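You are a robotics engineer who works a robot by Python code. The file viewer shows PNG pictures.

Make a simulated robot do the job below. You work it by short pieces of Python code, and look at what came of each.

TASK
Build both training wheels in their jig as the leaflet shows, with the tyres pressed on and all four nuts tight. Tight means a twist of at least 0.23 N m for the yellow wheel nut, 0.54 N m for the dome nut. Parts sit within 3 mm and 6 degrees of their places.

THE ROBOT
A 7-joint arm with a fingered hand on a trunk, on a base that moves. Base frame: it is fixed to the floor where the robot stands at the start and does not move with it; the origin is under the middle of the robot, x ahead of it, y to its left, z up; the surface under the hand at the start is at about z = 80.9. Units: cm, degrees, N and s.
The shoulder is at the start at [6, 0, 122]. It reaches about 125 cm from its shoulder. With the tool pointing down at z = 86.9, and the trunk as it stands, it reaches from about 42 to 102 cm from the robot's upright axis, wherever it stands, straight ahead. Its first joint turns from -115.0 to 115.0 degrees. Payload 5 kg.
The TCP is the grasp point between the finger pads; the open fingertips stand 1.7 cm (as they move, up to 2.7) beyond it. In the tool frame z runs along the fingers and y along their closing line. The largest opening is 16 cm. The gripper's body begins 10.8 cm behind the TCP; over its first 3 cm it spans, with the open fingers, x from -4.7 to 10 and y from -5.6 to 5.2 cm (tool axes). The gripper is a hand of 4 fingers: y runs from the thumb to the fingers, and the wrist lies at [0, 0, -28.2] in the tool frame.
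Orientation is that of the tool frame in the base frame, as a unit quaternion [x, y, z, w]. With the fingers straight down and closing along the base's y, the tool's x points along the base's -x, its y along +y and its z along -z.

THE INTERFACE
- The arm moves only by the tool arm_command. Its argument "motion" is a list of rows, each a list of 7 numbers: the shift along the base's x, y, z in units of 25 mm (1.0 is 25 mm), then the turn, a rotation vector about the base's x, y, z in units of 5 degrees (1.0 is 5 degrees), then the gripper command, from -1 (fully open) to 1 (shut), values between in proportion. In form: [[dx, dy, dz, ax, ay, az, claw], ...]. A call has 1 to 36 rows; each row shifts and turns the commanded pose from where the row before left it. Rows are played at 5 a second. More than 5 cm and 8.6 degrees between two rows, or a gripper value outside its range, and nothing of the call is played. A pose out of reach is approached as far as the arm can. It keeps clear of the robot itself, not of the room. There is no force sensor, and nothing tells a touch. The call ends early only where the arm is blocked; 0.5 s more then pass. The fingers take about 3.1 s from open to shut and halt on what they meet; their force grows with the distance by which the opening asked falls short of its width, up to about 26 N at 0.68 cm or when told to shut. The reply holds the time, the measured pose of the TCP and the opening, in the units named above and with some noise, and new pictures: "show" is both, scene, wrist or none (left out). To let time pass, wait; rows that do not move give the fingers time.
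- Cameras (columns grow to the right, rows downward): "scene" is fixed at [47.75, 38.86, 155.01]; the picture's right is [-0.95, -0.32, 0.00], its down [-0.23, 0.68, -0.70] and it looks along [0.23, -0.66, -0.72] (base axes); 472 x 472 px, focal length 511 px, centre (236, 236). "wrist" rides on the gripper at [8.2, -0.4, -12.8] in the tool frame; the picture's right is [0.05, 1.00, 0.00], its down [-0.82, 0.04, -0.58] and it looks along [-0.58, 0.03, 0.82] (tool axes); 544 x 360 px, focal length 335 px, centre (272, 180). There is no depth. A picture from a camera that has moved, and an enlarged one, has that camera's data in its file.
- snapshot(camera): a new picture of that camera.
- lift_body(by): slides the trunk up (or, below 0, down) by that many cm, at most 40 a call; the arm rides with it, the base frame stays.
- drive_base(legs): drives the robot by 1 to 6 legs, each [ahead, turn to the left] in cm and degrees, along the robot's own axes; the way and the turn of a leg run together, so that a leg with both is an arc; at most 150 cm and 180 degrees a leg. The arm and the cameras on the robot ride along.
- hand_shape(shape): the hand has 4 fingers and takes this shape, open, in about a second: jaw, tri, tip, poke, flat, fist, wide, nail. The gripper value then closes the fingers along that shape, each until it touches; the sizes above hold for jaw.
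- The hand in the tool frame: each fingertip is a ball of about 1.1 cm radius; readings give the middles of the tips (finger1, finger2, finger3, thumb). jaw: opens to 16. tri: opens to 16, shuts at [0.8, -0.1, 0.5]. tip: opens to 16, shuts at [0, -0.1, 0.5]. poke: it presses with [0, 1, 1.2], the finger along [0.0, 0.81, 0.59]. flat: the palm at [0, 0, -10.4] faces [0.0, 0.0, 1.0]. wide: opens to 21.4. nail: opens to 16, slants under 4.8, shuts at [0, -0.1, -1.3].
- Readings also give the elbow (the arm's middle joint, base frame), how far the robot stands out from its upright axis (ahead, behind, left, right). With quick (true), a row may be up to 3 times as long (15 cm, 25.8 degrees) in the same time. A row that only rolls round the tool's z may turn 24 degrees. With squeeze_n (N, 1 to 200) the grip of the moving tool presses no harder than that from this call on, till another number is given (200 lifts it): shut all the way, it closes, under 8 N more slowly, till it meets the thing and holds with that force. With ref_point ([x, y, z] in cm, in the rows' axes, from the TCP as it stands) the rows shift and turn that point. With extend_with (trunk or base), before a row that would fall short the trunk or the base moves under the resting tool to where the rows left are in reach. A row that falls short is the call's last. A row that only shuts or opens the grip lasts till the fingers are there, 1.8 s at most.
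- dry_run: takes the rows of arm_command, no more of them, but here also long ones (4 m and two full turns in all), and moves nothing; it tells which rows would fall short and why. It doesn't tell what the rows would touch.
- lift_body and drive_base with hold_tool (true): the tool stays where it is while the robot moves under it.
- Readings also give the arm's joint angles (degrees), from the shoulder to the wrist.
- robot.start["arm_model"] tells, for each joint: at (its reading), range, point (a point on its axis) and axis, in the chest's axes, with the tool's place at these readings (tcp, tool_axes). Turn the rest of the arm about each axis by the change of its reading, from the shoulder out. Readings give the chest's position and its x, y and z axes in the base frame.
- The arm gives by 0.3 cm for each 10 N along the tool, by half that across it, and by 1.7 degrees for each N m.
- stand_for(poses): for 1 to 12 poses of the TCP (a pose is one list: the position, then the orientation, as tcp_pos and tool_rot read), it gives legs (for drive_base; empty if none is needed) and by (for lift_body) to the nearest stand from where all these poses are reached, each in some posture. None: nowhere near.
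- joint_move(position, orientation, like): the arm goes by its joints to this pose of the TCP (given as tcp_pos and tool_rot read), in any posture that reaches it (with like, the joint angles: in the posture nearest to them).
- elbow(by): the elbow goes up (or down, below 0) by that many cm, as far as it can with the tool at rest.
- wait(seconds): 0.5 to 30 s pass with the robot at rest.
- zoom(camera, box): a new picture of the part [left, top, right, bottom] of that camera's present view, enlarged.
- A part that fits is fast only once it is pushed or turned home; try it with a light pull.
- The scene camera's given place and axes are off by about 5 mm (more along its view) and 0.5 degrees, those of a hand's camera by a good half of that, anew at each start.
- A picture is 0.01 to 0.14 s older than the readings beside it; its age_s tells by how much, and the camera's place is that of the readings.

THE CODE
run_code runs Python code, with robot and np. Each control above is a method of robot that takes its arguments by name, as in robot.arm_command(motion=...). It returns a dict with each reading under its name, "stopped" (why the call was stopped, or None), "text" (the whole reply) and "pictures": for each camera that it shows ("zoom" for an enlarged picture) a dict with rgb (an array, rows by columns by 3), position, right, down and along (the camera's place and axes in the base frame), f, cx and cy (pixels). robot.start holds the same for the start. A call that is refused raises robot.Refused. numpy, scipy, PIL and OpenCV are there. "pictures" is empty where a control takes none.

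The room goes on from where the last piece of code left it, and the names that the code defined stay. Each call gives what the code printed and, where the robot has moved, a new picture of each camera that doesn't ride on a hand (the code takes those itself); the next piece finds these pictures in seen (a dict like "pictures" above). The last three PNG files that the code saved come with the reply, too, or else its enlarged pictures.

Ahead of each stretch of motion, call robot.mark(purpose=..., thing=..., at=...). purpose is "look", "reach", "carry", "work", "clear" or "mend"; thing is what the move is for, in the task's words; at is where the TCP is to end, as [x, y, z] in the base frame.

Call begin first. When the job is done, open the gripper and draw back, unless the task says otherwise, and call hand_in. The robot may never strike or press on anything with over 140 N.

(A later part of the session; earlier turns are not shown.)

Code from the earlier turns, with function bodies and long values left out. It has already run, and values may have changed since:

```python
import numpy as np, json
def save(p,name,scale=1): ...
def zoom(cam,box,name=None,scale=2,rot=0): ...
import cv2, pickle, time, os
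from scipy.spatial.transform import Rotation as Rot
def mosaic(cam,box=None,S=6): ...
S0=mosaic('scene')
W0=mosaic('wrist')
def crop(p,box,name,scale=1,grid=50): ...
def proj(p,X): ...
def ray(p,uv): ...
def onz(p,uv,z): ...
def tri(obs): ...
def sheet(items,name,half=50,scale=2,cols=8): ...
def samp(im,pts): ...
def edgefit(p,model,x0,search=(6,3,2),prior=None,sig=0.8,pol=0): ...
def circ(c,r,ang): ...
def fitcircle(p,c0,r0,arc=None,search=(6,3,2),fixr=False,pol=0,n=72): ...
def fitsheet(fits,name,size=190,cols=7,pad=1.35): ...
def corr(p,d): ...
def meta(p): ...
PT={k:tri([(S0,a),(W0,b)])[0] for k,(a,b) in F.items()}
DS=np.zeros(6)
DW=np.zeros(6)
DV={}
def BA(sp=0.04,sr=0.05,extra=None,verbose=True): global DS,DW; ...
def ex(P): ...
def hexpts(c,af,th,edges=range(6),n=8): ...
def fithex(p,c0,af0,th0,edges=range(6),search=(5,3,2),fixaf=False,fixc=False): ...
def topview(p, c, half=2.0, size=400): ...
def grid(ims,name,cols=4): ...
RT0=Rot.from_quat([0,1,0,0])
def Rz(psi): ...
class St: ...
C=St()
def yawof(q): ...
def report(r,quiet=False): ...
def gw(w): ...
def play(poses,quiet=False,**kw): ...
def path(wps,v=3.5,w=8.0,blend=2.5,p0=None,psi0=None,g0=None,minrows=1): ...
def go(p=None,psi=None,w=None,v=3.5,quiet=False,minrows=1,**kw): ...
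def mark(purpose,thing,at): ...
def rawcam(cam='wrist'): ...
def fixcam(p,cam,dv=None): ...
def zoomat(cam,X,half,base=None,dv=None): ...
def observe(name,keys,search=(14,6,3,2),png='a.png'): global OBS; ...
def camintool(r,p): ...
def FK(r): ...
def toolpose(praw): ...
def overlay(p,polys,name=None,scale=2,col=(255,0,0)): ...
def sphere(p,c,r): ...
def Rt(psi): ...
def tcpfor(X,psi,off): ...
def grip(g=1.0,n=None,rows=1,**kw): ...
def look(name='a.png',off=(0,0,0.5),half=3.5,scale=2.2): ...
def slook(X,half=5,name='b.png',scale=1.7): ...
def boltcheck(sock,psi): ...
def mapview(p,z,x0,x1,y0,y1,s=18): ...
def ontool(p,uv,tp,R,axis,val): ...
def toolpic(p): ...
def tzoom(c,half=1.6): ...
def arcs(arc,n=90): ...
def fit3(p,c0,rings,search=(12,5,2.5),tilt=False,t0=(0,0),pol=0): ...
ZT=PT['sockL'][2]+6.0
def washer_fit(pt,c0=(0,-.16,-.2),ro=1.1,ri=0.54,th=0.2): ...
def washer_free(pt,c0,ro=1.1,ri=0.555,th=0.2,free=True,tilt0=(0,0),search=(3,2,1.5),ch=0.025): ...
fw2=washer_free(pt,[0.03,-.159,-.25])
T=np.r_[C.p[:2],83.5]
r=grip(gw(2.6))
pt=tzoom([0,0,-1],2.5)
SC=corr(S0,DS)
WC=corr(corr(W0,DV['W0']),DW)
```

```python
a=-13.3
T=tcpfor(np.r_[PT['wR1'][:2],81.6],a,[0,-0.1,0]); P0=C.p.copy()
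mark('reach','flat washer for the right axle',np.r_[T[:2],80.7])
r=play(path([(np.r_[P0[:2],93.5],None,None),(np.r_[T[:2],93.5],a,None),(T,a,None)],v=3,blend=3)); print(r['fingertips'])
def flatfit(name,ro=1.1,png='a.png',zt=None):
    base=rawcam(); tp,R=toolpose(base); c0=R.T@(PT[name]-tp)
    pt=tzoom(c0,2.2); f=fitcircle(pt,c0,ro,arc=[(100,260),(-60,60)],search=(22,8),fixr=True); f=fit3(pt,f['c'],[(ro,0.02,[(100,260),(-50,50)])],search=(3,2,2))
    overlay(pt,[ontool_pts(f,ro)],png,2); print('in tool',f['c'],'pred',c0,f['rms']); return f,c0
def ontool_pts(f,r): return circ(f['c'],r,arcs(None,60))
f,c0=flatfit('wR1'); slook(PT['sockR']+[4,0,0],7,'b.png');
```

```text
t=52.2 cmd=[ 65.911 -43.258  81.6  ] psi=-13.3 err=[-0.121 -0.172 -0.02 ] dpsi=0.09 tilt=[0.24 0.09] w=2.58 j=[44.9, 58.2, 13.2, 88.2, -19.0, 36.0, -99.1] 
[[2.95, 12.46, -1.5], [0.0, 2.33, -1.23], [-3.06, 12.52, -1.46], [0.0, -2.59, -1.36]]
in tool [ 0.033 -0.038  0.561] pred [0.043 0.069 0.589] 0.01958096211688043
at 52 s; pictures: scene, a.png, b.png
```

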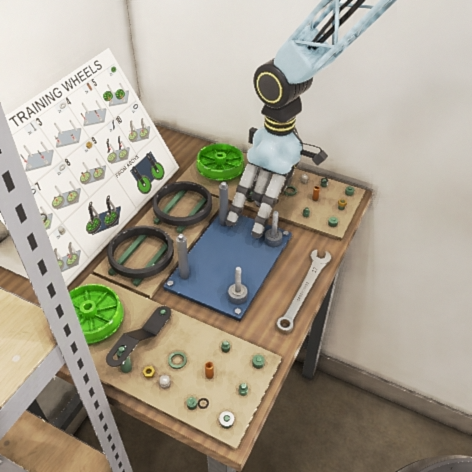

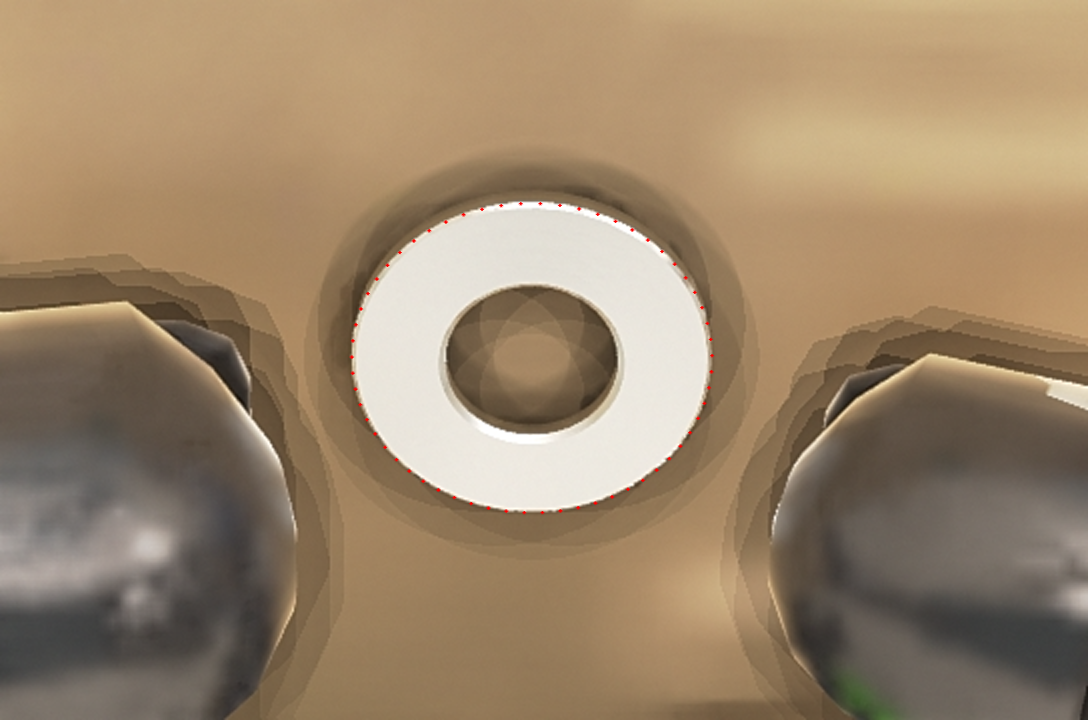

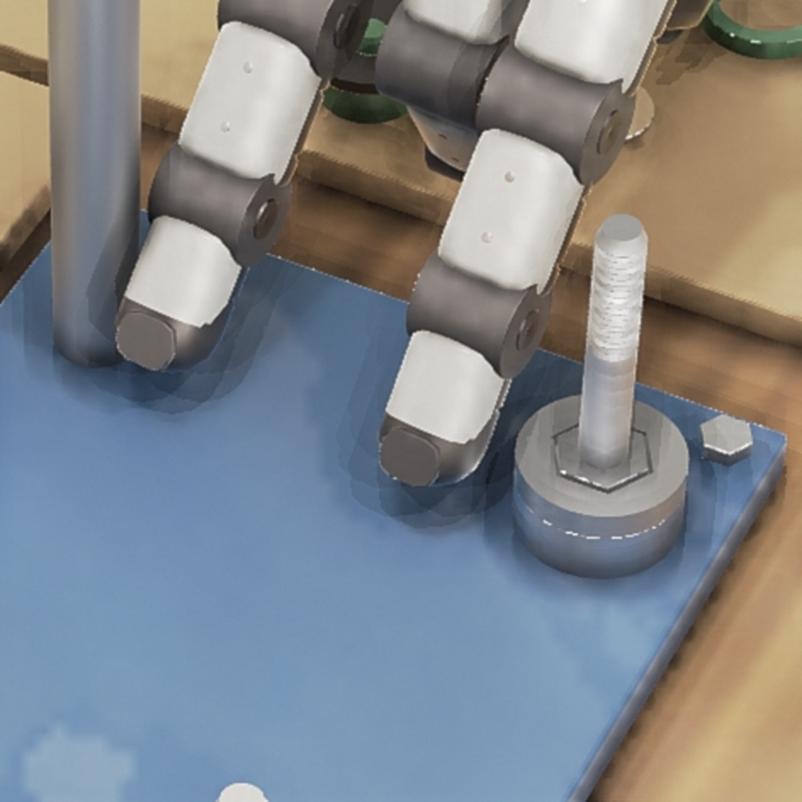

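```python
def nailpick(f,over=0.35,yc=-0.14,n=5,xc=0.0):
    a=C.psi; T=C.p+Rt(a)@np.array([f['c'][0]-xc,f['c'][1]-yc,0]); dz=f['c'][2]+over
    r=play([(T+[0,0,-dz*.55],a,C.g),(T+[0,0,-dz],a,C.g),(T+[0,0,-dz],a,1.0)],squeeze_n=n); print(r['fingertips']); return r
r=nailpick(f)
pt=tzoom([0,0,0],2.0); save(pt,'b.png',1.6)
assert r['width']>0.9
mark('carry','flat washer onto the right bolt',np.r_[PT['sockR'][:2],83.5])
T=C.p.copy()
r=play([(T+[0,0,z],a,1) for z in (.6,1.4,2.2,3.2)]); print(r['fingertips'])
pt=tzoom([0,0,0],2.0); fw2=washer_free(pt,[0.05,-.16,-.3],ri=.543,free=False,search=(12,4,2)); print(fw2['x'],fw2['rms']); fitsheet([('a',fw2)],'a.png',800,pad=1.3)
```

```text
t=54.3 cmd=[ 65.902 -43.151  80.689] psi=-13.3 err=[0.018 0.081 0.111] dpsi=0.20 tilt=[ 1.01 -0.23] w=1.34 j=[45.4, 59.0, 13.7, 87.9, -18.7, 35.8, -99.7] 
[[3.02, 11.81, -0.93], [-0.06, 1.53, -1.27], [-2.95, 11.82, -0.94], [0.04, -2.06, -1.34]]
t=55.6 cmd=[ 65.902 -43.151  83.889] psi=-13.3 err=[-0.032 -0.219  0.011] dpsi=0.20 tilt=[0.24 0.09] w=1.28 j=[45.2, 56.2, 13.7, 89.1, -18.8, 37.1, -99.2] 
[[3.06, 10.09, 0.18], [-0.06, 1.53, -1.27], [-3.06, 10.19, 0.08], [0.04, -2.06, -1.34]]
[-0.07  -0.178 -0.283  0.543  0.2   -0.361 -0.757] 0.22895461873867484
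at 56 s; pictures: scene, b.png, a.png
```

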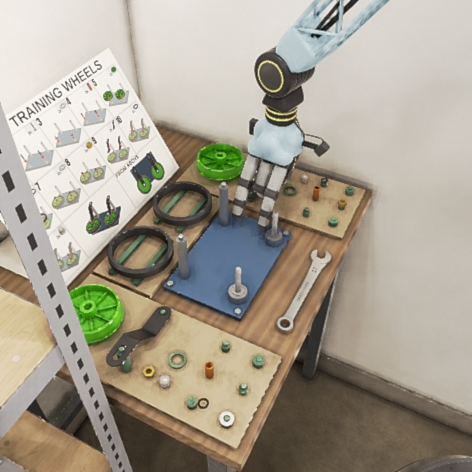

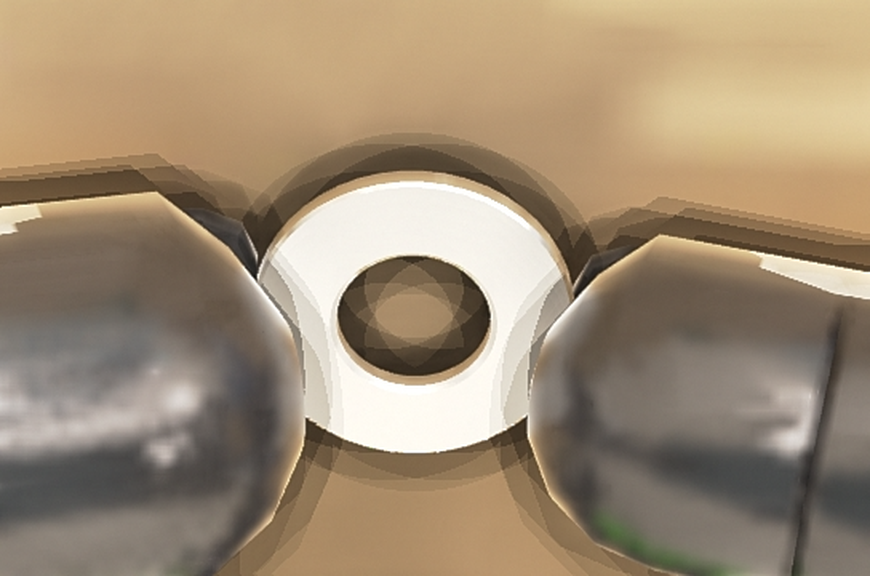

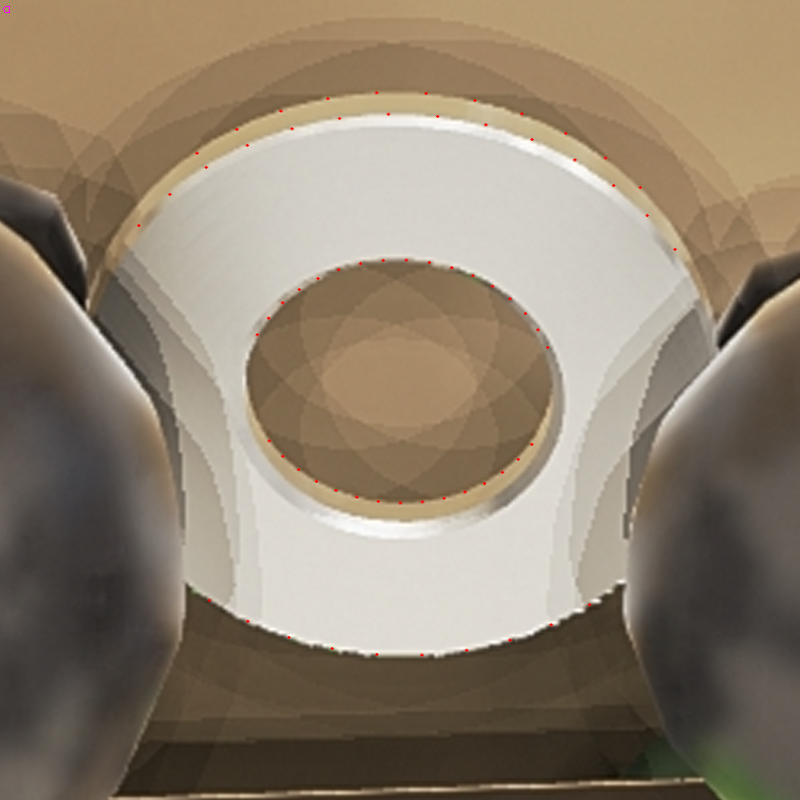

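```python
def boltintool(sock,pt=None,arc=[(125,235)],h=6.0):
    base=rawcam(); tp,R=toolpose(base); c0=R.T@(PT[sock]-tp)
    ps_=tzoom(c0,2.3); f=fitcircle(ps_,c0,1.704,arc=[(-150,150)],search=(22,8),fixr=True); fs_=fit3(ps_,f['c'],[(1.704,0,[(-150,150)])],search=(4,3,2))
    up=R.T@[0,0,1]; cb=fs_['c']+h*up; print('sock',fs_['c'],round(fs_['rms'],2),'pred',c0,'-> top',cb)
    fb=None
    if pt is not None:
        fb=fitcircle(pt,cb,0.38,arc=arc,search=(8,4,2),fixr=True); print('bolt top seen',fb['c'],round(fb['rms'],2))
    return fs_,cb,fb
T=tcpfor(np.r_[PT['sockR'][:2],ZT+0.8],a,fw2['c']); P0=C.p.copy()
r=play(path([(np.r_[P0[:2],91.7],None,None),(np.r_[T[:2],91.7],a,None),(T,a,None)],v=2.5,blend=1.6))
pt=tzoom([0,0,0.3],2.0); fw2=washer_free(pt,fw2['c'],ri=.543,free=False); print(fw2['x'],fw2['rms'])
fs_,cb,fb=boltintool('sockR',pt); fitsheet([('a',fw2),('b',fs_),('c',fb)],'a.png',450,pad=1.1)
```

```text
t=58.3 cmd=[ 62.655 -31.109  89.552] psi=-13.3 err=[-0.035 -0.131  0.138] dpsi=0.09 tilt=[0.24 0.09] w=1.28 j=[38.8, 44.3, 12.8, 105.9, -16.8, 31.8, -92.0] 
[-0.093 -0.183 -0.252  0.542  0.2   -0.676 -0.966] 0.11868931377060987
sock [-0.055 -0.204  6.54 ] 0.02 pred [ 0.04  -0.158  6.606] -> top [-0.046 -0.181  0.54 ]
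bolt top seen [-0.077 -0.206  0.54 ] 0.03
at 58 s; pictures: scene, a.png
```

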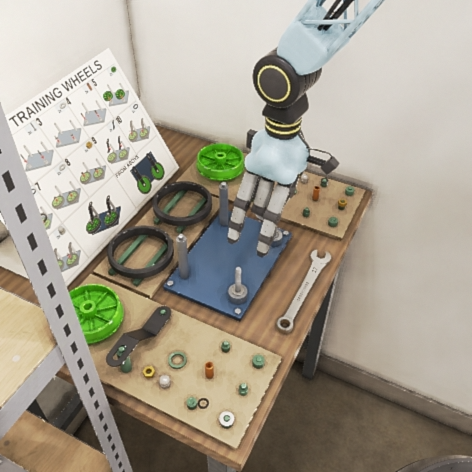

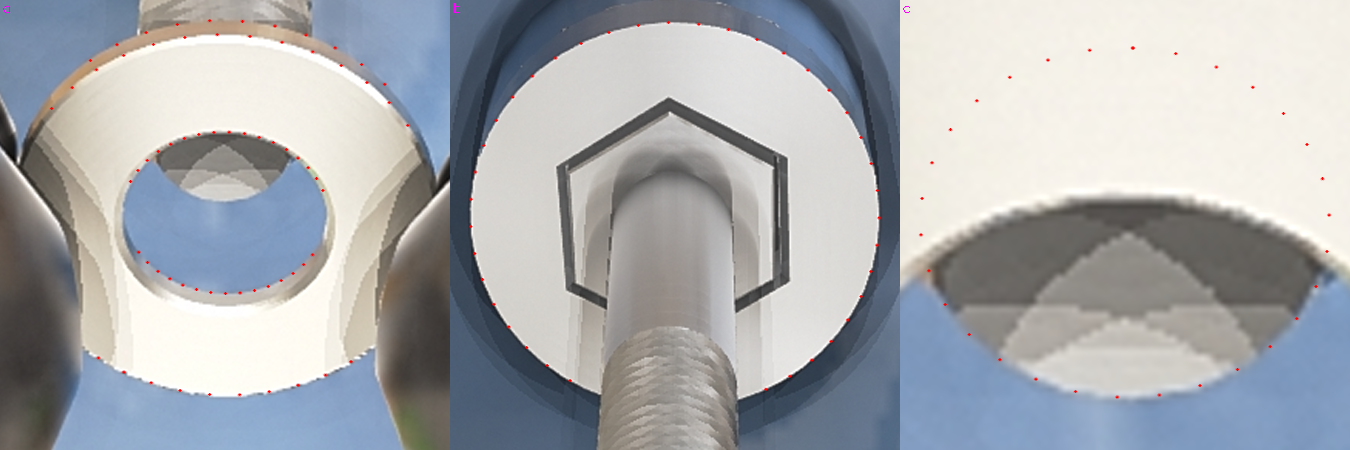

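```python
T=C.p+Rt(a)@np.array([0.02,-0.02,0])
r=play([(T+[0,0,-z],a,1) for z in (.35,.6,.85,1.15,1.6,2.4,3.4,4.4,5.3,5.85,6.05)])
pt=tzoom([0,0,-1],2.5); save(pt,'b.png',1.5)
mark('clear','flat washer on the right bolt',C.p+[0,0,9])
r=grip(gw(2.6))
pt=tzoom([0,0,-1],2.5); save(pt,'a.png',1.5)
```

```text
t=60.7 cmd=[ 62.631 -31.124  83.502] psi=-13.3 err=[-0.041 -0.076  0.058] dpsi=0.20 tilt=[0.24 0.09] w=1.28 j=[37.4, 49.9, 11.0, 104.8, -18.3, 27.2, -90.7] 
t=62.3 cmd=[ 62.631 -31.124  83.502] psi=-13.3 err=[-0.061 -0.096  0.078] dpsi=0.20 tilt=[0.24 0.09] w=2.48 j=[37.4, 49.9, 11.0, 104.8, -18.3, 27.2, -90.7] 
  tips [[3.02, 12.52, -1.58], [-0.07, 2.32, -1.08], [-3.03, 12.41, -1.39], [-0.03, -2.62, -1.39]]
at 62 s; pictures: scene, b.png, a.png
```

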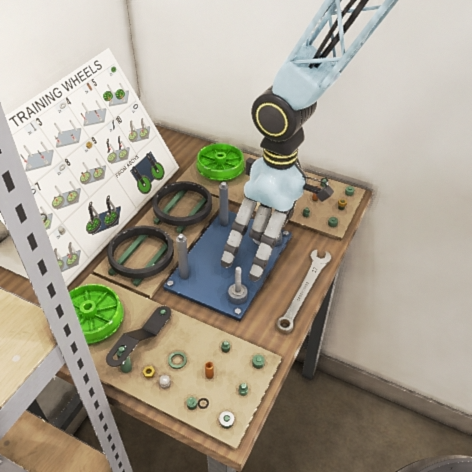

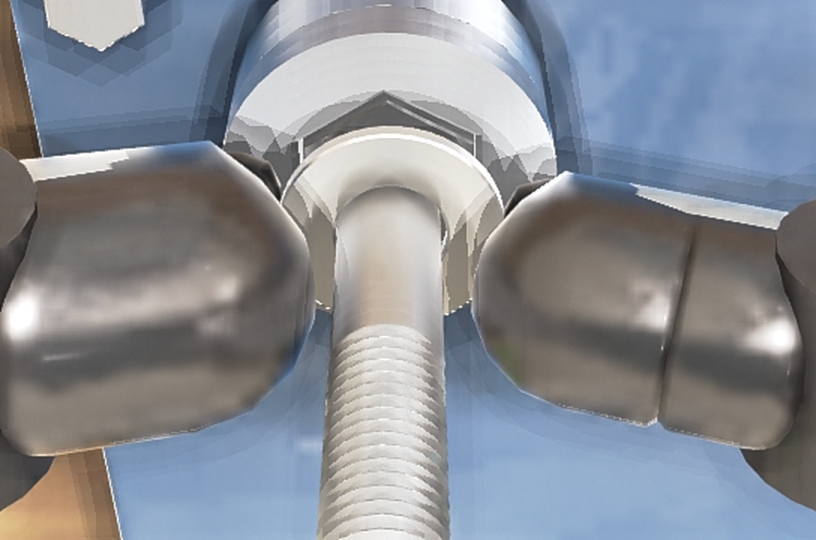

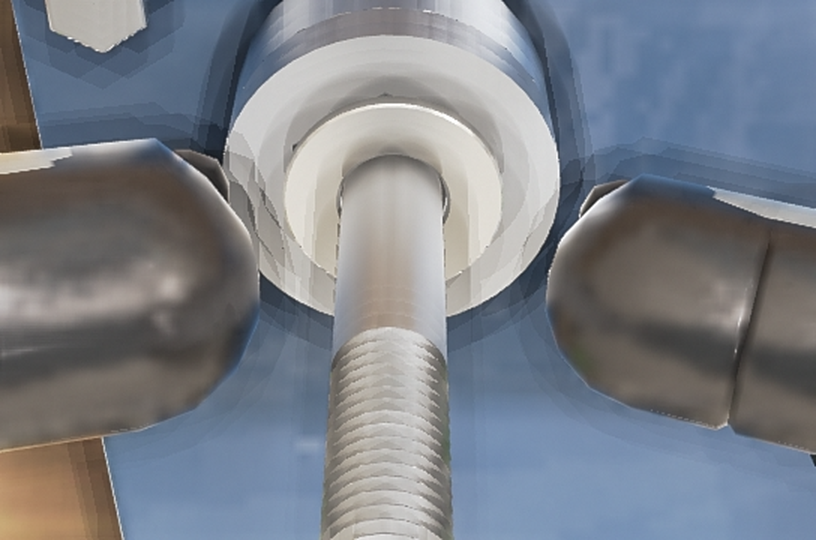

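```python
C.al=0.0
def Rfull(psi,al): return Rz(psi)*RT0*Rot.from_euler('x',al,degrees=True)
def play(poses,quiet=False,al=None,**kw):
    r=None; n=len(poses); al0=C.al; al1=C.al if al is None else al
    for i in range(0,n,36):
        rows=[]; p,psi,ca=C.p.copy(),C.psi,C.al
        for k,(q,a,g) in enumerate(poses[i:i+36]):
            na=al0+(al1-al0)*min(1,(i+k+1)/max(1,int(n*0.75)))
            rv=np.degrees((Rfull(a,na)*Rfull(psi,ca).inv()).as_rotvec())/5; rv[np.abs(rv)<1e-9]=0
            rows.append([*map(float,(np.array(q)-p)/2.5),*map(float,rv),float(g)]); p,psi,ca=np.array(q,float),a,na
        r=robot.arm_command(motion=rows,**kw); C.p,C.psi,C.g,C.al=p,psi,g,ca
        report(r,quiet or (i+36<n and not r['stopped']))
        if r['stopped']: print(r['text']); raise RuntimeError('stopped')
    return r
def Rt(psi,al=None): return Rfull(psi,C.al if al is None else al).as_matrix()
def tcpfor(X,psi,off,al=None): return np.array(X,float)-Rt(psi,al)@np.array(off,float)
def shape(s):
    r=robot.hand_shape(shape=s); C.g=-1; report(r,True); return r
P0=C.p.copy()
r=play(path([(np.r_[P0[:2],92],None,None),(np.r_[61.5,-34.5,94],-10,None)],v=3))
mark('reach','right sleeve',np.r_[PT['slR'][:2],84])
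shape('tip')
a=-4; T=tcpfor(np.r_[PT['slR'][:2],83.45],a,[0,-0.12,0.45],-2)
r=play(path([(T+[0,0,9],a,gw(3.0)),(T+[0,0,4],a,None)],v=1.4),al=-2); print(r['fingertips'])
p,tp,R=look('a.png',(0,0,3),4)
```

```text
t=63.8 cmd=[ 61.5 -34.5  94. ] psi=-10.0 err=[-0.13 -0.03  0.15] dpsi=0.13 tilt=[-0.11  0.01] w=2.5 j=[43.6, 40.8, 15.4, 105.2, -17.4, 36.2, -97.8] 
t=68.0 cmd=[ 57.335 -46.681  87.904] psi=-4.0 err=[-0.115 -0.159  0.066] dpsi=-0.01 tilt=[ 1.95 -0.07] w=3.26 j=[55.5, 50.1, 17.3, 96.8, -19.6, 37.3, -114.1] 
[[3.03, 12.0, -1.02], [0.04, 2.41, 0.6], [-2.97, 11.92, -1.16], [0.08, -2.98, 0.4]]
at 68 s; pictures: scene, a.png
```

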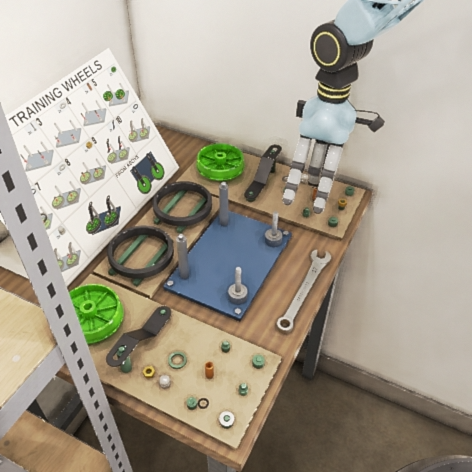

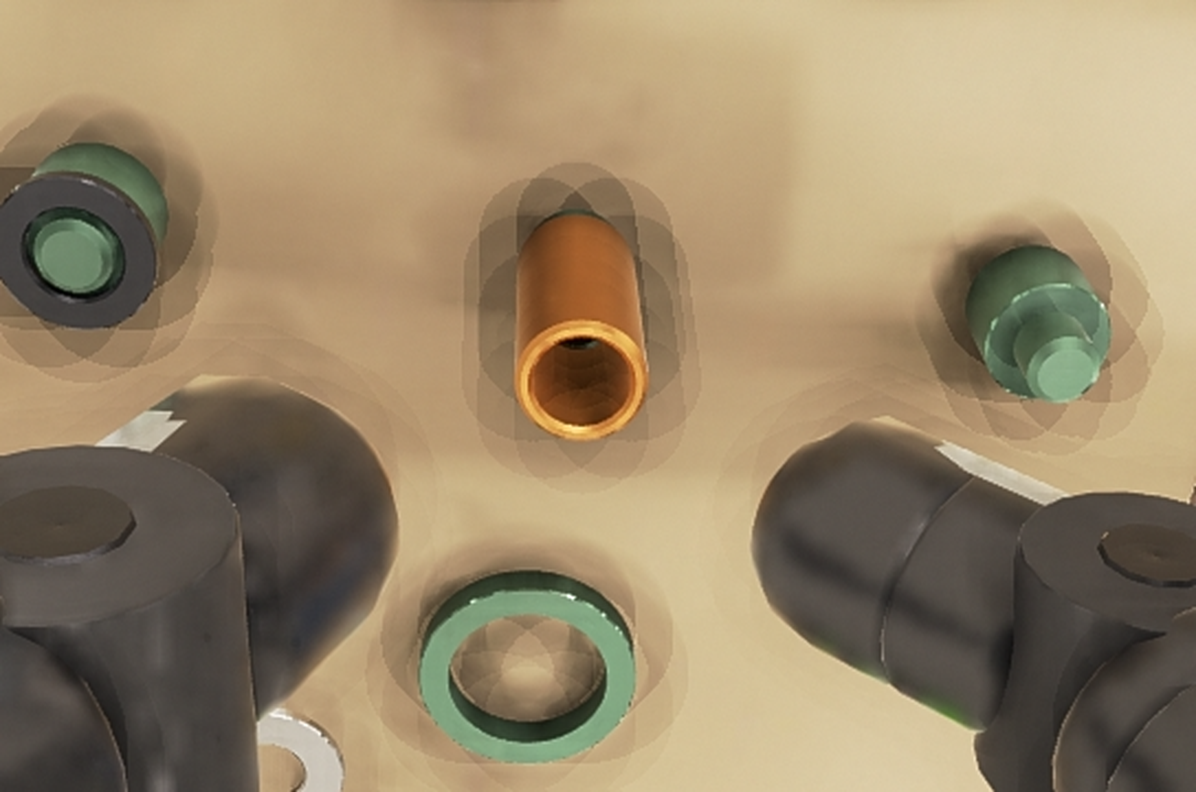

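```python
base=rawcam(); tp,R=toolpose(base); c0=R.T@(PT['slR']-tp); up=R.T@[0,0,1]
def cylmodel(p,top,ax,r,L,arct=[(95,265)],arcb=[(-60,60)],side=(0.15,0.9),ns=10,ch=0.03):
    ax=np.array(ax)/np.linalg.norm(ax); v=p['position']-top; e1=v-ax*(v@ax); e1/=np.linalg.norm(e1); e2=np.cross(ax,e1)
    def ring(c,rr,ang): return c+rr*(np.cos(ang)[:,None]*e1+np.sin(ang)[:,None]*e2)
    A=[];B=[]
    if arct: an=arcs(arct); A.append(ring(top+ax*ch,r,an)); B.append(ring(top+ax*ch,r,an+.01))
    if arcb: an=arcs(arcb); A.append(ring(top+ax*(L-ch),r,an)); B.append(ring(top+ax*(L-ch),r,an+.01))
    if side:
        ph=np.arccos(r/(v@e1))
        for s in np.linspace(side[0]*L,side[1]*L,ns):
            q=ring(top+ax*s,r,np.array([ph,-ph])); A.append(q); B.append(q+ax*.01)
    return np.vstack(A),np.vstack(B)
def fitcyl(p,top0,ax0,r,L,wt=(1,1,1,.1,.1,500,500),search=(12,5,2.5),**kw):
    def model(x):
        ax=Rot.from_rotvec(np.radians([x[3],x[4],0])).apply(ax0); return cylmodel(p,x[:3],ax,x[5],x[6],**kw)
    x0=np.r_[top0,0,0,r,L]; x,rms,e=edgefit(p,model,x0,search,prior=lambda x:(x-x0)*np.array(wt))
    ax=Rot.from_rotvec(np.radians([x[3],x[4],0])).apply(ax0)
    return dict(c=x[:3],x=x,ax=ax,bot=x[:3]+ax*x[6],rms=rms,uv=proj(p,x[:3]+ax*x[6]/2)[0],poly=proj(p,model(x)[0]),p=p)
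pt=tzoom(c0-up*1.5,2.0)
f=fitcyl(pt,c0,-up,0.7,3.0,wt=(1,1,100,.1,5,1,1)); print(c0,f['x'],f['rms'])
fsc=fitcyl(SC,PT['slR'],np.array([0,0,-1.]),0.7,3.0,wt=(1,1,100,5,5,1,1),search=(6,3,2)); print(PT['slR'],fsc['x'],fsc['rms'])
fsl=fitcyl(SC,PT['slL'],np.array([0,0,-1.]),0.7,3.0,wt=(1,1,100,5,5,1,1),search=(6,3,2)); print(PT['slL'],fsl['x'],fsl['rms'])
fitsheet([('a',f),('b',fsc),('c',fsl)],'a.png',450,pad=1.2)
```

```text
[-0.018 -0.007  3.64 ] [ 0.081 -0.111  3.64   0.351  0.003  0.761  2.257] 0.35927731196489543
code52:10: RuntimeWarning: invalid value encountered in arccos
  ph=np.arccos(r/(v@e1))
[ 57.328 -46.785  84.36 ] [ 57.403 -46.57   84.36   -0.014   0.      0.675   3.125] 0.24031825844263194
[64.264  0.944 84.36 ] [64.344  0.953 84.36  -0.014  1.448  0.621  3.383] 0.2323061978275143
at 68 s; pictures: a.png
```

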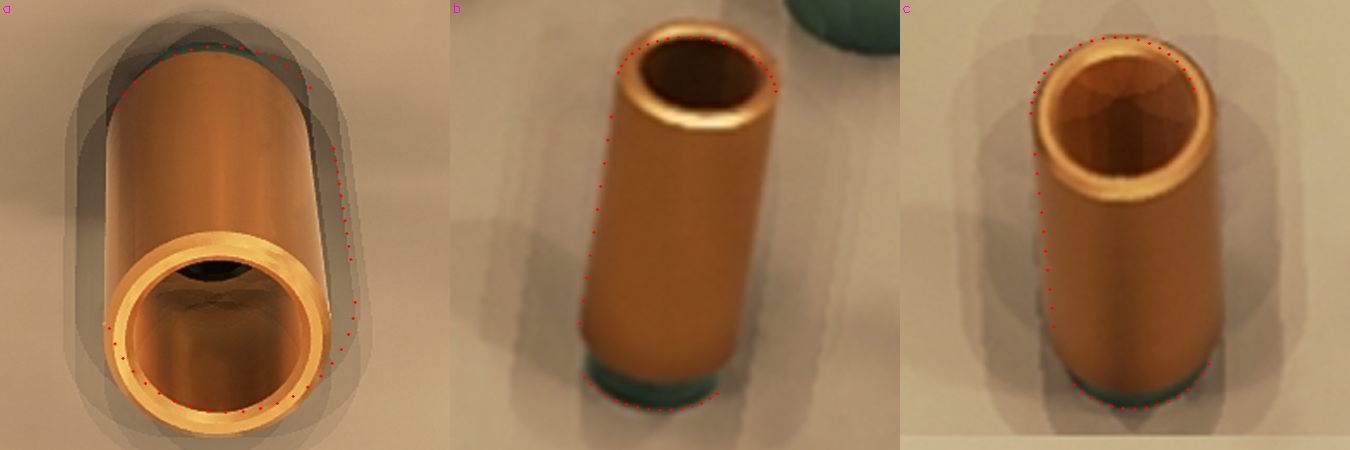

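```python
def maskpic(p,fn):
    im=cv2.GaussianBlur(p['rgb'].astype(np.float32),(0,0),0.6); m=np.clip(fn(im[...,0]+1,im[...,1]+1,im[...,2]+1),0,1)
    q=dict(p); q['rgb']=np.repeat((m*255).astype(np.uint8)[...,None],3,2); return q
orange=lambda r,g,b:((r-b)/r-0.45)/0.18*(r>g*1.15)
def fillmask(q):
    from scipy.ndimage import binary_fill_holes, binary_erosion
    m=q['rgb'][...,0]; f=binary_erosion(binary_fill_holes(m>128),iterations=3); m=np.where(f,255,m).astype(np.uint8); q=dict(q); q['rgb']=np.repeat(m[...,None],3,2); return q
f=fitcyl(fillmask(maskpic(pt,orange)),c0,-up,0.7,3.0,wt=(1,1,100,.1,5,1,1),search=(20,8,3)); print(c0,f['x'],f['rms']); f['p']=pt
SCm=fillmask(maskpic(SC,orange))
fsc=fitcyl(SCm,PT['slR'],np.array([0,0,-1.]),0.7,3.0,wt=(1,1,100,5,5,1,1),search=(8,3,2)); print(PT['slR'],fsc['x'],fsc['rms']); fsc['p']=SC
fsl=fitcyl(SCm,PT['slL'],np.array([0,0,-1.]),0.7,3.0,wt=(1,1,100,5,5,1,1),search=(8,3,2)); print(PT['slL'],fsl['x'],fsl['rms']); fsl['p']=SC
def fitsheet(fits,name,size=190,cols=7,pad=1.35):
    tiles=[]
    for lab,f in fits:
        uv=f['uv']; half=max(25,np.abs(f['poly']-uv).max()*pad); sc=size/2/half
        M=np.array([[sc,0,(half-uv[0]+0.5)*sc-0.5],[0,sc,(half-uv[1]+0.5)*sc-0.5]],float)
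        t=cv2.warpAffine(f['p']['rgb'],M,(size,size),flags=cv2.INTER_CUBIC)
        for q in f['poly']:
            Q=((q-uv+half)*sc-0.5)*16; cv2.circle(t,(int(Q[0]),int(Q[1])),14,(255,0,255) if f.get('mag') else (255,0,0),-1,cv2.LINE_AA,4)
        cv2.putText(t,lab,(2,12),0,0.45,(255,0,255),1); tiles.append(t)
    grid(tiles,name,cols)
fitsheet([('a',f),('b',fsc),('c',fsl)],'a.png',450,pad=1.2)
```

```text
[-0.018 -0.007  3.64 ] [-0.169 -0.178  3.64   0.16   0.017  0.691  2.975] 0.3734470024833675
[ 57.328 -46.785  84.36 ] [ 57.422 -46.794  84.36   -0.011  -0.02    0.676   3.003] 0.19276413966567182
[64.264  0.944 84.36 ] [64.254  0.966 84.36   0.008  0.003  0.68   3.01 ] 0.18663893653700944
at 68 s; pictures: a.png
```

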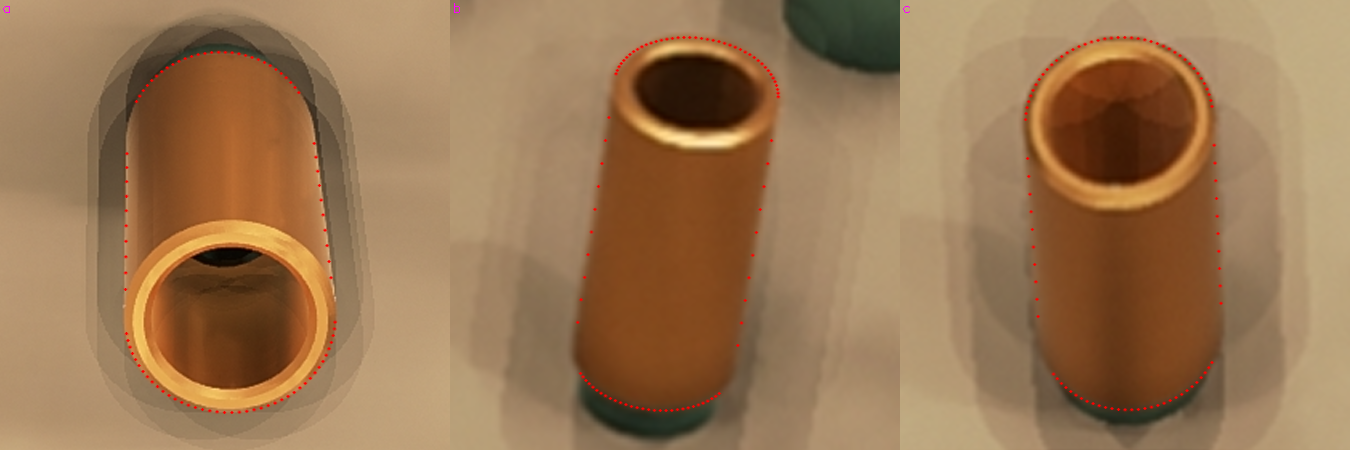

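```python
def moveto_tool(Xt,off): return C.p+Rt(C.psi)@(np.array(Xt)-np.array(off))
T=moveto_tool(f['c']-0.9*up,[0,-0.12,0.45]); print(T)
r=play(path([(T,a,None)],v=2)+[(T,a,1.0)],squeeze_n=8); print(r['fingertips'])
p,tp,R=look('b.png',(0,0,1),2.5,1.6)
assert 0.8<r['width']<1.5
mark('carry','sleeve onto the right bolt',np.r_[PT['sockR'][:2],85.8])
P0=C.p.copy(); T=tcpfor(np.r_[PT['sockR'][:2],ZT+0.6+2.1],a,[0,-0.12,0.45])
r=play(path([(np.r_[P0[:2],T[2]+1],None,None),(T+[0,0,1],a,None),(T,a,None)],v=2.5,blend=2.5))
pt=tzoom([0,0,1.5],2.2); save(pt,'a.png',2.2); print(r['fingertips'])
```

```text
[ 57.508 -46.639  83.814]
t=70.9 cmd=[ 57.508 -46.639  83.814] psi=-4.0 err=[-0.048 -0.031  0.006] dpsi=-0.01 tilt=[ 1.95 -0.07] w=1.13 j=[54.5, 53.8, 16.2, 95.8, -20.6, 34.6, -113.3] 
[[3.01, 11.36, -0.57], [-0.04, 1.52, 0.54], [-3.05, 11.51, -0.64], [-0.02, -1.67, 0.42]]
t=73.8 cmd=[ 62.69  -31.195  92.189] psi=-4.0 err=[-0.17  -0.035  0.071] dpsi=-0.01 tilt=[1.95 0.05] w=1.14 j=[43.6, 42.9, 18.4, 105.4, -18.5, 35.6, -100.5] 
[[2.92, 9.51, 0.37], [0.05, 1.57, 0.6], [-3.0, 9.91, 0.33], [-0.02, -1.67, 0.42]]
at 74 s; pictures: scene, b.png, a.png
```

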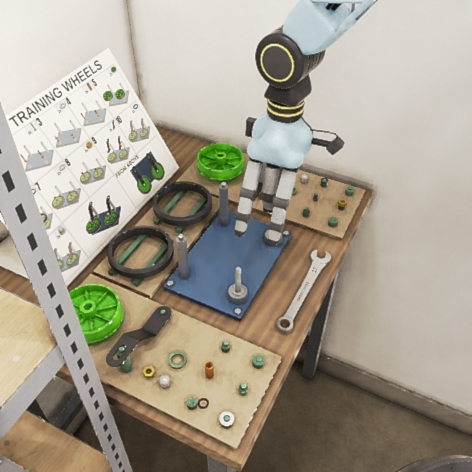

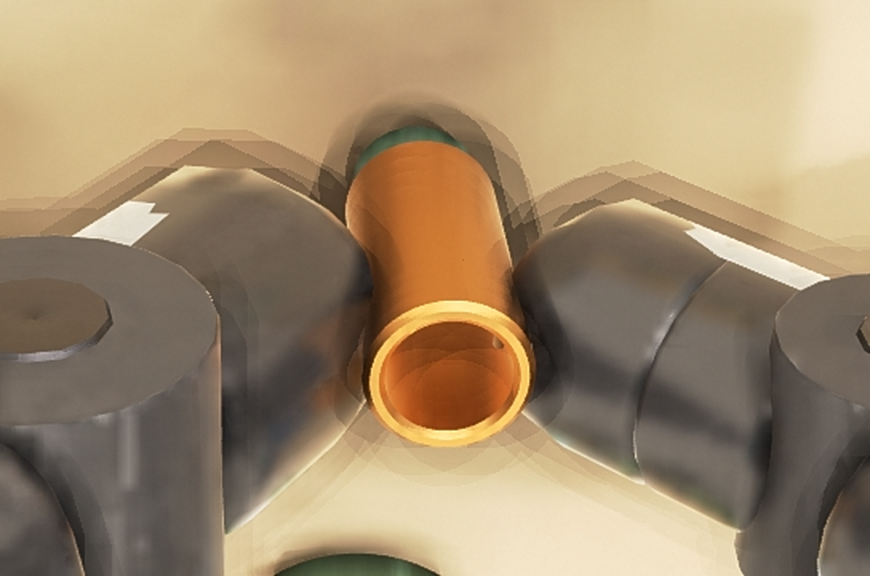

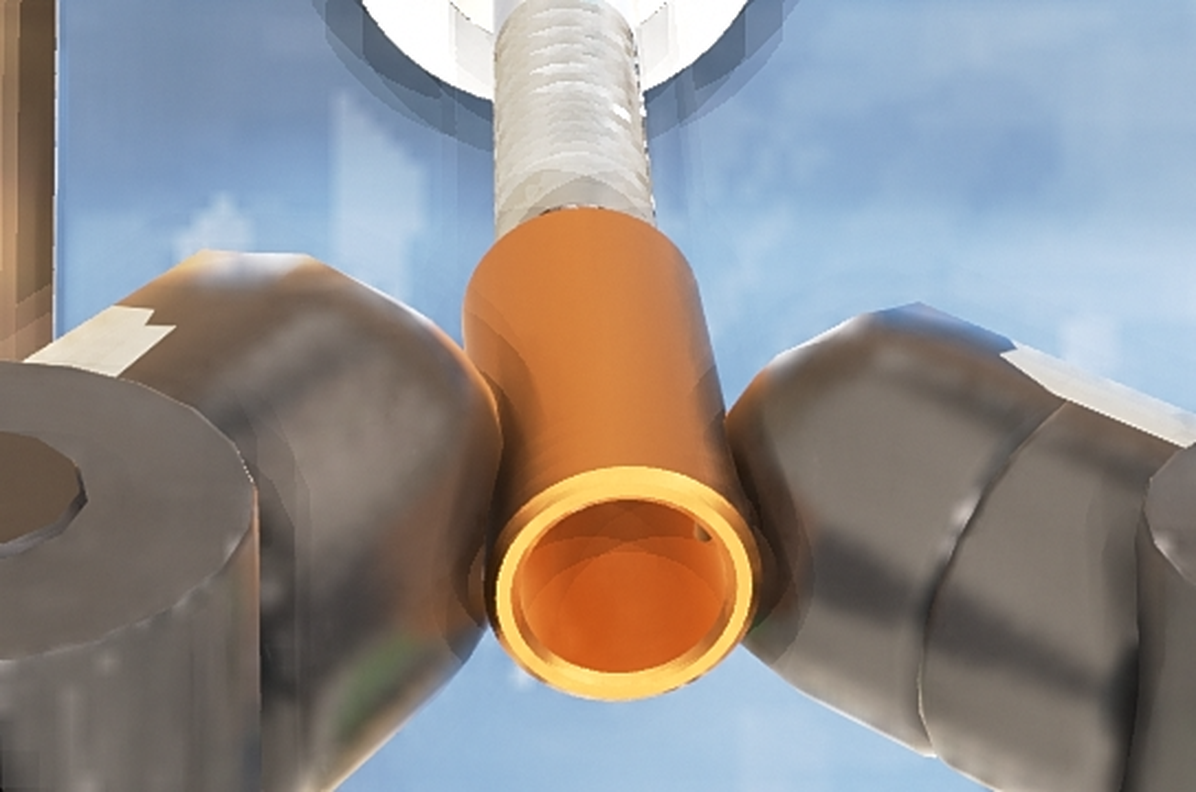

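```python
def sleevefit(pt,c0=(0,0,-0.45),ax0=(0,-0.08,1)):
    m=fillmask(maskpic(pt,lambda r,g,b:((r-b)/r-0.45)/0.18*(r>g*1.08)*np.clip((r-70)/40,0,1)))
    f=fitcyl(m,np.array(c0,float),np.array(ax0)/np.linalg.norm(ax0),0.695,3.0,wt=(1,1,1,.02,.02,500,500),search=(20,8,3,2),arct=[(120,240)],arcb=[(-75,75)],side=(0.75,0.95),ns=6)
    f['p']=pt; f['mag']=1; print('top',f['c'],'bot',f['bot'],'ax',f['ax'],round(f['rms'],2)); return f
f=sleevefit(pt)
fs_,cb,_=boltintool('sockR'); base=rawcam(); tp,R=toolpose(base); print('down',R.T@[0,0,-1])
fitsheet([('a',f),('b',fs_)],'a.png',600,pad=1.15)
```

```text
top [-0.726  0.185  0.591] bot [-0.478 -0.11   3.566] ax [ 0.083 -0.098  0.992] 0.19
sock [ 0.015 -0.372  9.198] 0.47 pred [-0.051 -0.489  9.233] -> top [ 0.024 -0.158  3.202]
down [-0.002 -0.036  0.999]
at 74 s; pictures: a.png
```

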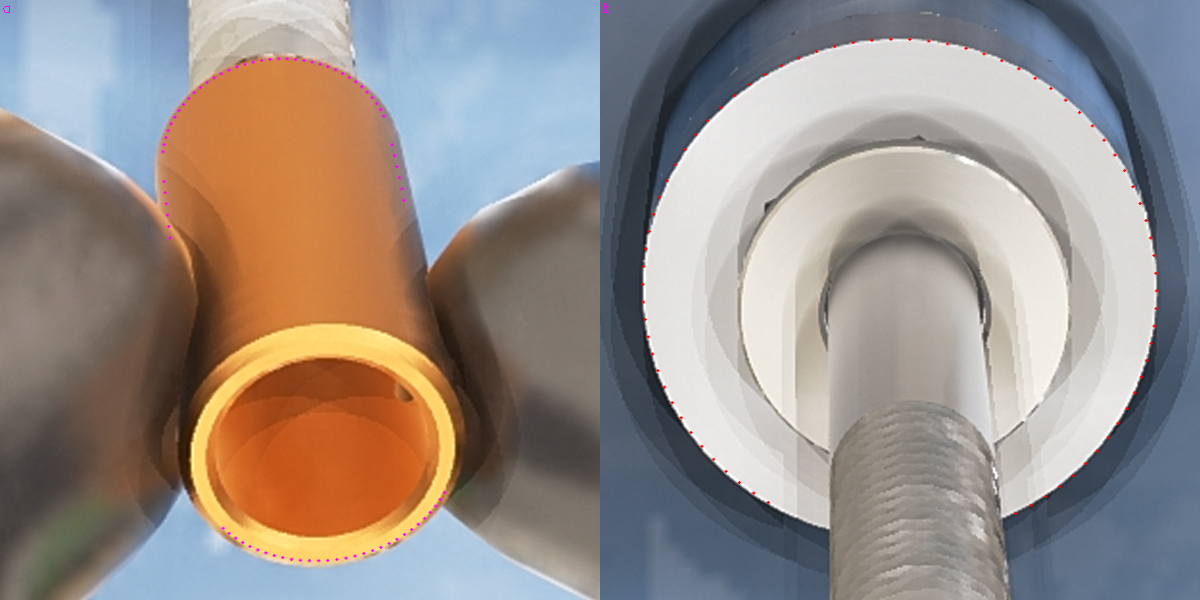

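```python
def sleevefit(pt,c0=(0,0.1,-0.5),ax0=(0,-0.09,1)):
    m=fillmask(maskpic(pt,lambda r,g,b:((r-b)/r-0.33)/0.25*(r>g*1.05)*np.clip((r-70)/40,0,1)))
    f=fitcyl(m,np.array(c0,float),np.array(ax0)/np.linalg.norm(ax0),0.695,3.0,wt=(1,1,200,.02,.02,5,500),search=(20,8,3,2),arct=[(135,225)],arcb=[(-75,75)],side=(0.8,0.95),ns=5)
    f['p']=pt; f['mag']=1; print('top',f['c'],'bot',f['bot'],'ax',f['ax'],'r',f['x'][5].round(3),round(f['rms'],2)); return f
f=sleevefit(pt)
ym=maskpic(pt,lambda r,g,b:(g-150)/50*((r-b)>70))
g1=fitcircle(fillmask(ym),f['c'],0.67,search=(10,4,2)); print(g1['c'],g1['r']); g1['p']=pt
fitsheet([('a',f),('b',g1)],'a.png',600,pad=1.15)
slook(PT['sockR']+[0,0,6.5],2,'b.png');
```

```text
top [ 0.043  0.136 -0.5  ] bot [ 0.059 -0.126  2.488] ax [ 0.005 -0.087  0.996] r 0.659 0.18
[ 0.027  0.115 -0.5  ] 0.6319710589790448
at 74 s; pictures: a.png, b.png
```

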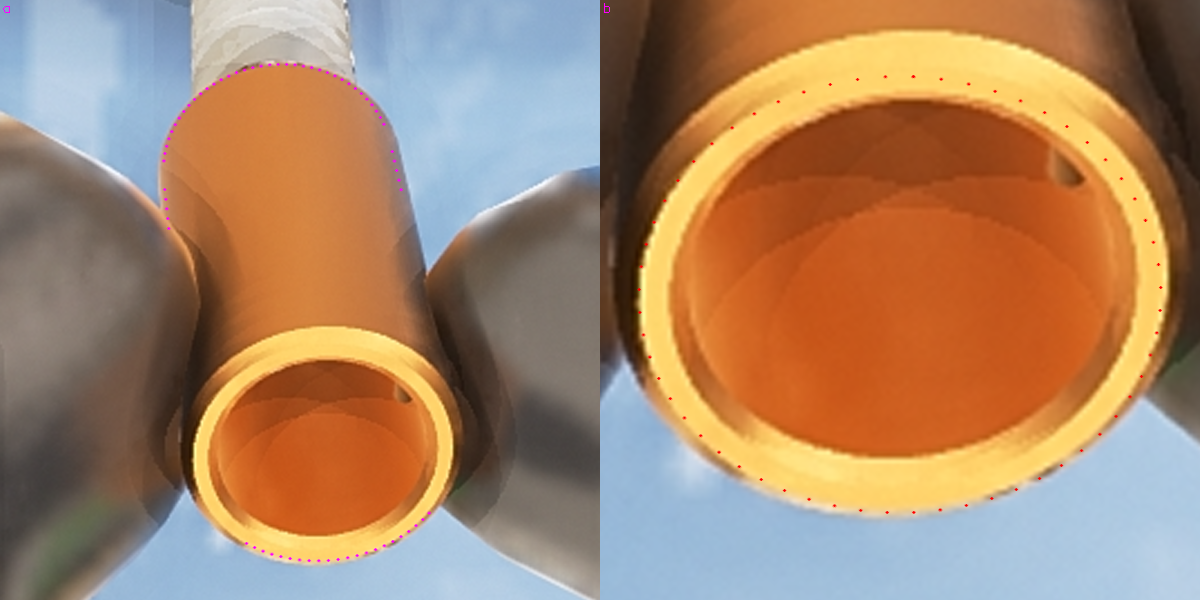

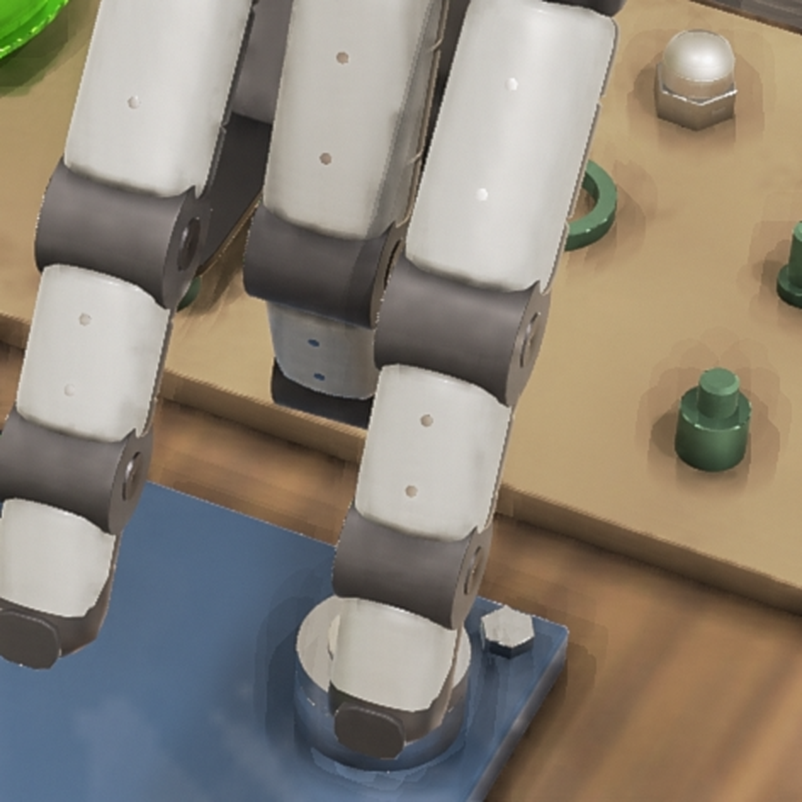

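```python
Bw=C.p+Rt(a)@np.array([0.0,-0.175,3.2]); bot=np.array([0.04,-0.126,2.49])
T=tcpfor(Bw,a,bot,-4.7)
r=play([(T+[0,0,.55],a,1),(T+[0,0,.4],a,1)],al=-4.7,quiet=True)
pt=tzoom([0,0,1.5],2.2); f=sleevefit(pt); fs_,cb,_=boltintool('sockR'); base=rawcam(); tp,R=toolpose(base); print('down',R.T@[0,0,-1])
save(pt,'a.png',2)
```

```text
top [ 0.027  0.14  -0.5  ] bot [ 0.074 -0.126  2.488] ax [ 0.016 -0.089  0.996] r 0.648 0.05
sock [ 0.103 -0.653  8.811] 0.54 pred [ 0.094 -0.544  8.967] -> top [ 0.107 -0.167  2.83 ]
down [-0.001 -0.081  0.997]
at 75 s; pictures: scene, a.png
```

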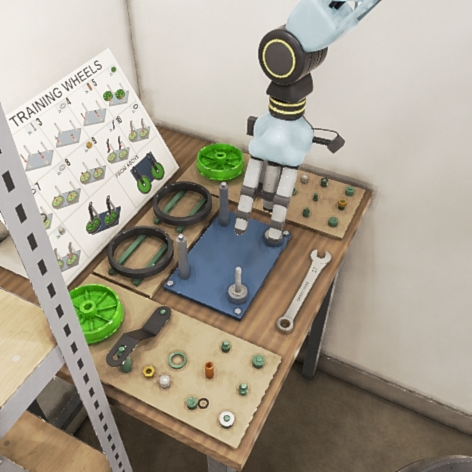

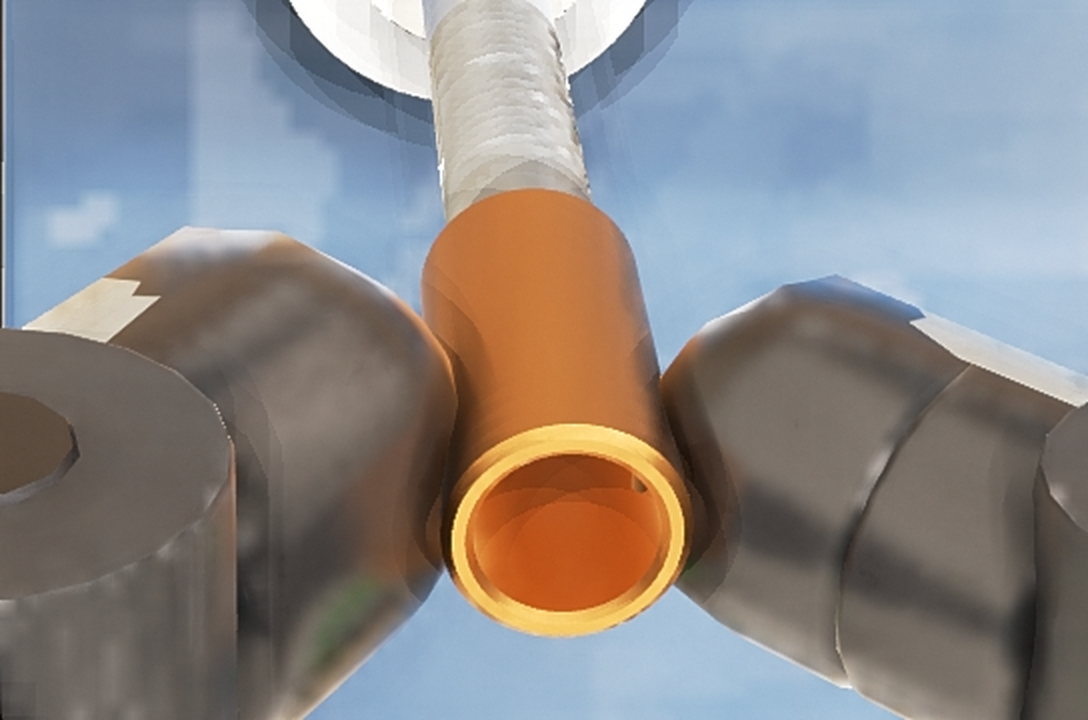

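```python
def tiltof(R):
    d=R.T@[0,0,-1]; return (np.degrees(-d[1]),np.degrees(d[0]))
def boltintool(sock,pt=None,arc=[(125,235)],h=6.0):
    base=rawcam(); tp,R=toolpose(base); c0=R.T@(PT[sock]-tp); t0=tiltof(R)
    ps_=tzoom(c0,2.3); f=fitcircle(ps_,c0,1.704,arc=[(-150,150)],search=(22,8),fixr=True); fs_=fit3(ps_,f['c'],[(1.704,0,[(-150,150)])],search=(5,3,2),t0=t0)
    up=R.T@[0,0,1]; cb=fs_['c']+h*up; print('sock',fs_['c'],round(fs_['rms'],2),'pred',c0,'-> top',cb)
    fb=None
    if pt is not None:
        fb=fitcircle(pt,cb,0.38,arc=arc,search=(8,4,2),fixr=True); print('bolt top seen',fb['c'],round(fb['rms'],2))
    return fs_,cb,fb
fs_,cb,_=boltintool('sockR')
T=C.p+Rt(a)@np.array([0.02,-0.02,0])
r=play([(T+[0,0,-z],a,1) for z in (.2,.4,.6,.85,1.2,1.6)])
pt=tzoom([0,0,1.5],2.2); save(pt,'a.png',2); f=sleevefit(pt)
```

```text
sock [ 0.076 -0.66   8.955] 0.01 pred [ 0.094 -0.544  8.967] -> top [ 0.08  -0.174  2.975]
t=76.2 cmd=[ 62.698 -31.357  90.275] psi=-4.0 err=[-0.138 -0.093  0.085] dpsi=-0.01 tilt=[ 4.69 -0.28] w=1.14 j=[45.5, 45.3, 19.3, 104.2, -16.4, 35.5, -103.6] 
top [ 0.024  0.136 -0.5  ] bot [ 0.071 -0.125  2.488] ax [ 0.016 -0.087  0.996] r 0.643 0.18
at 76 s; pictures: scene, a.png
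```

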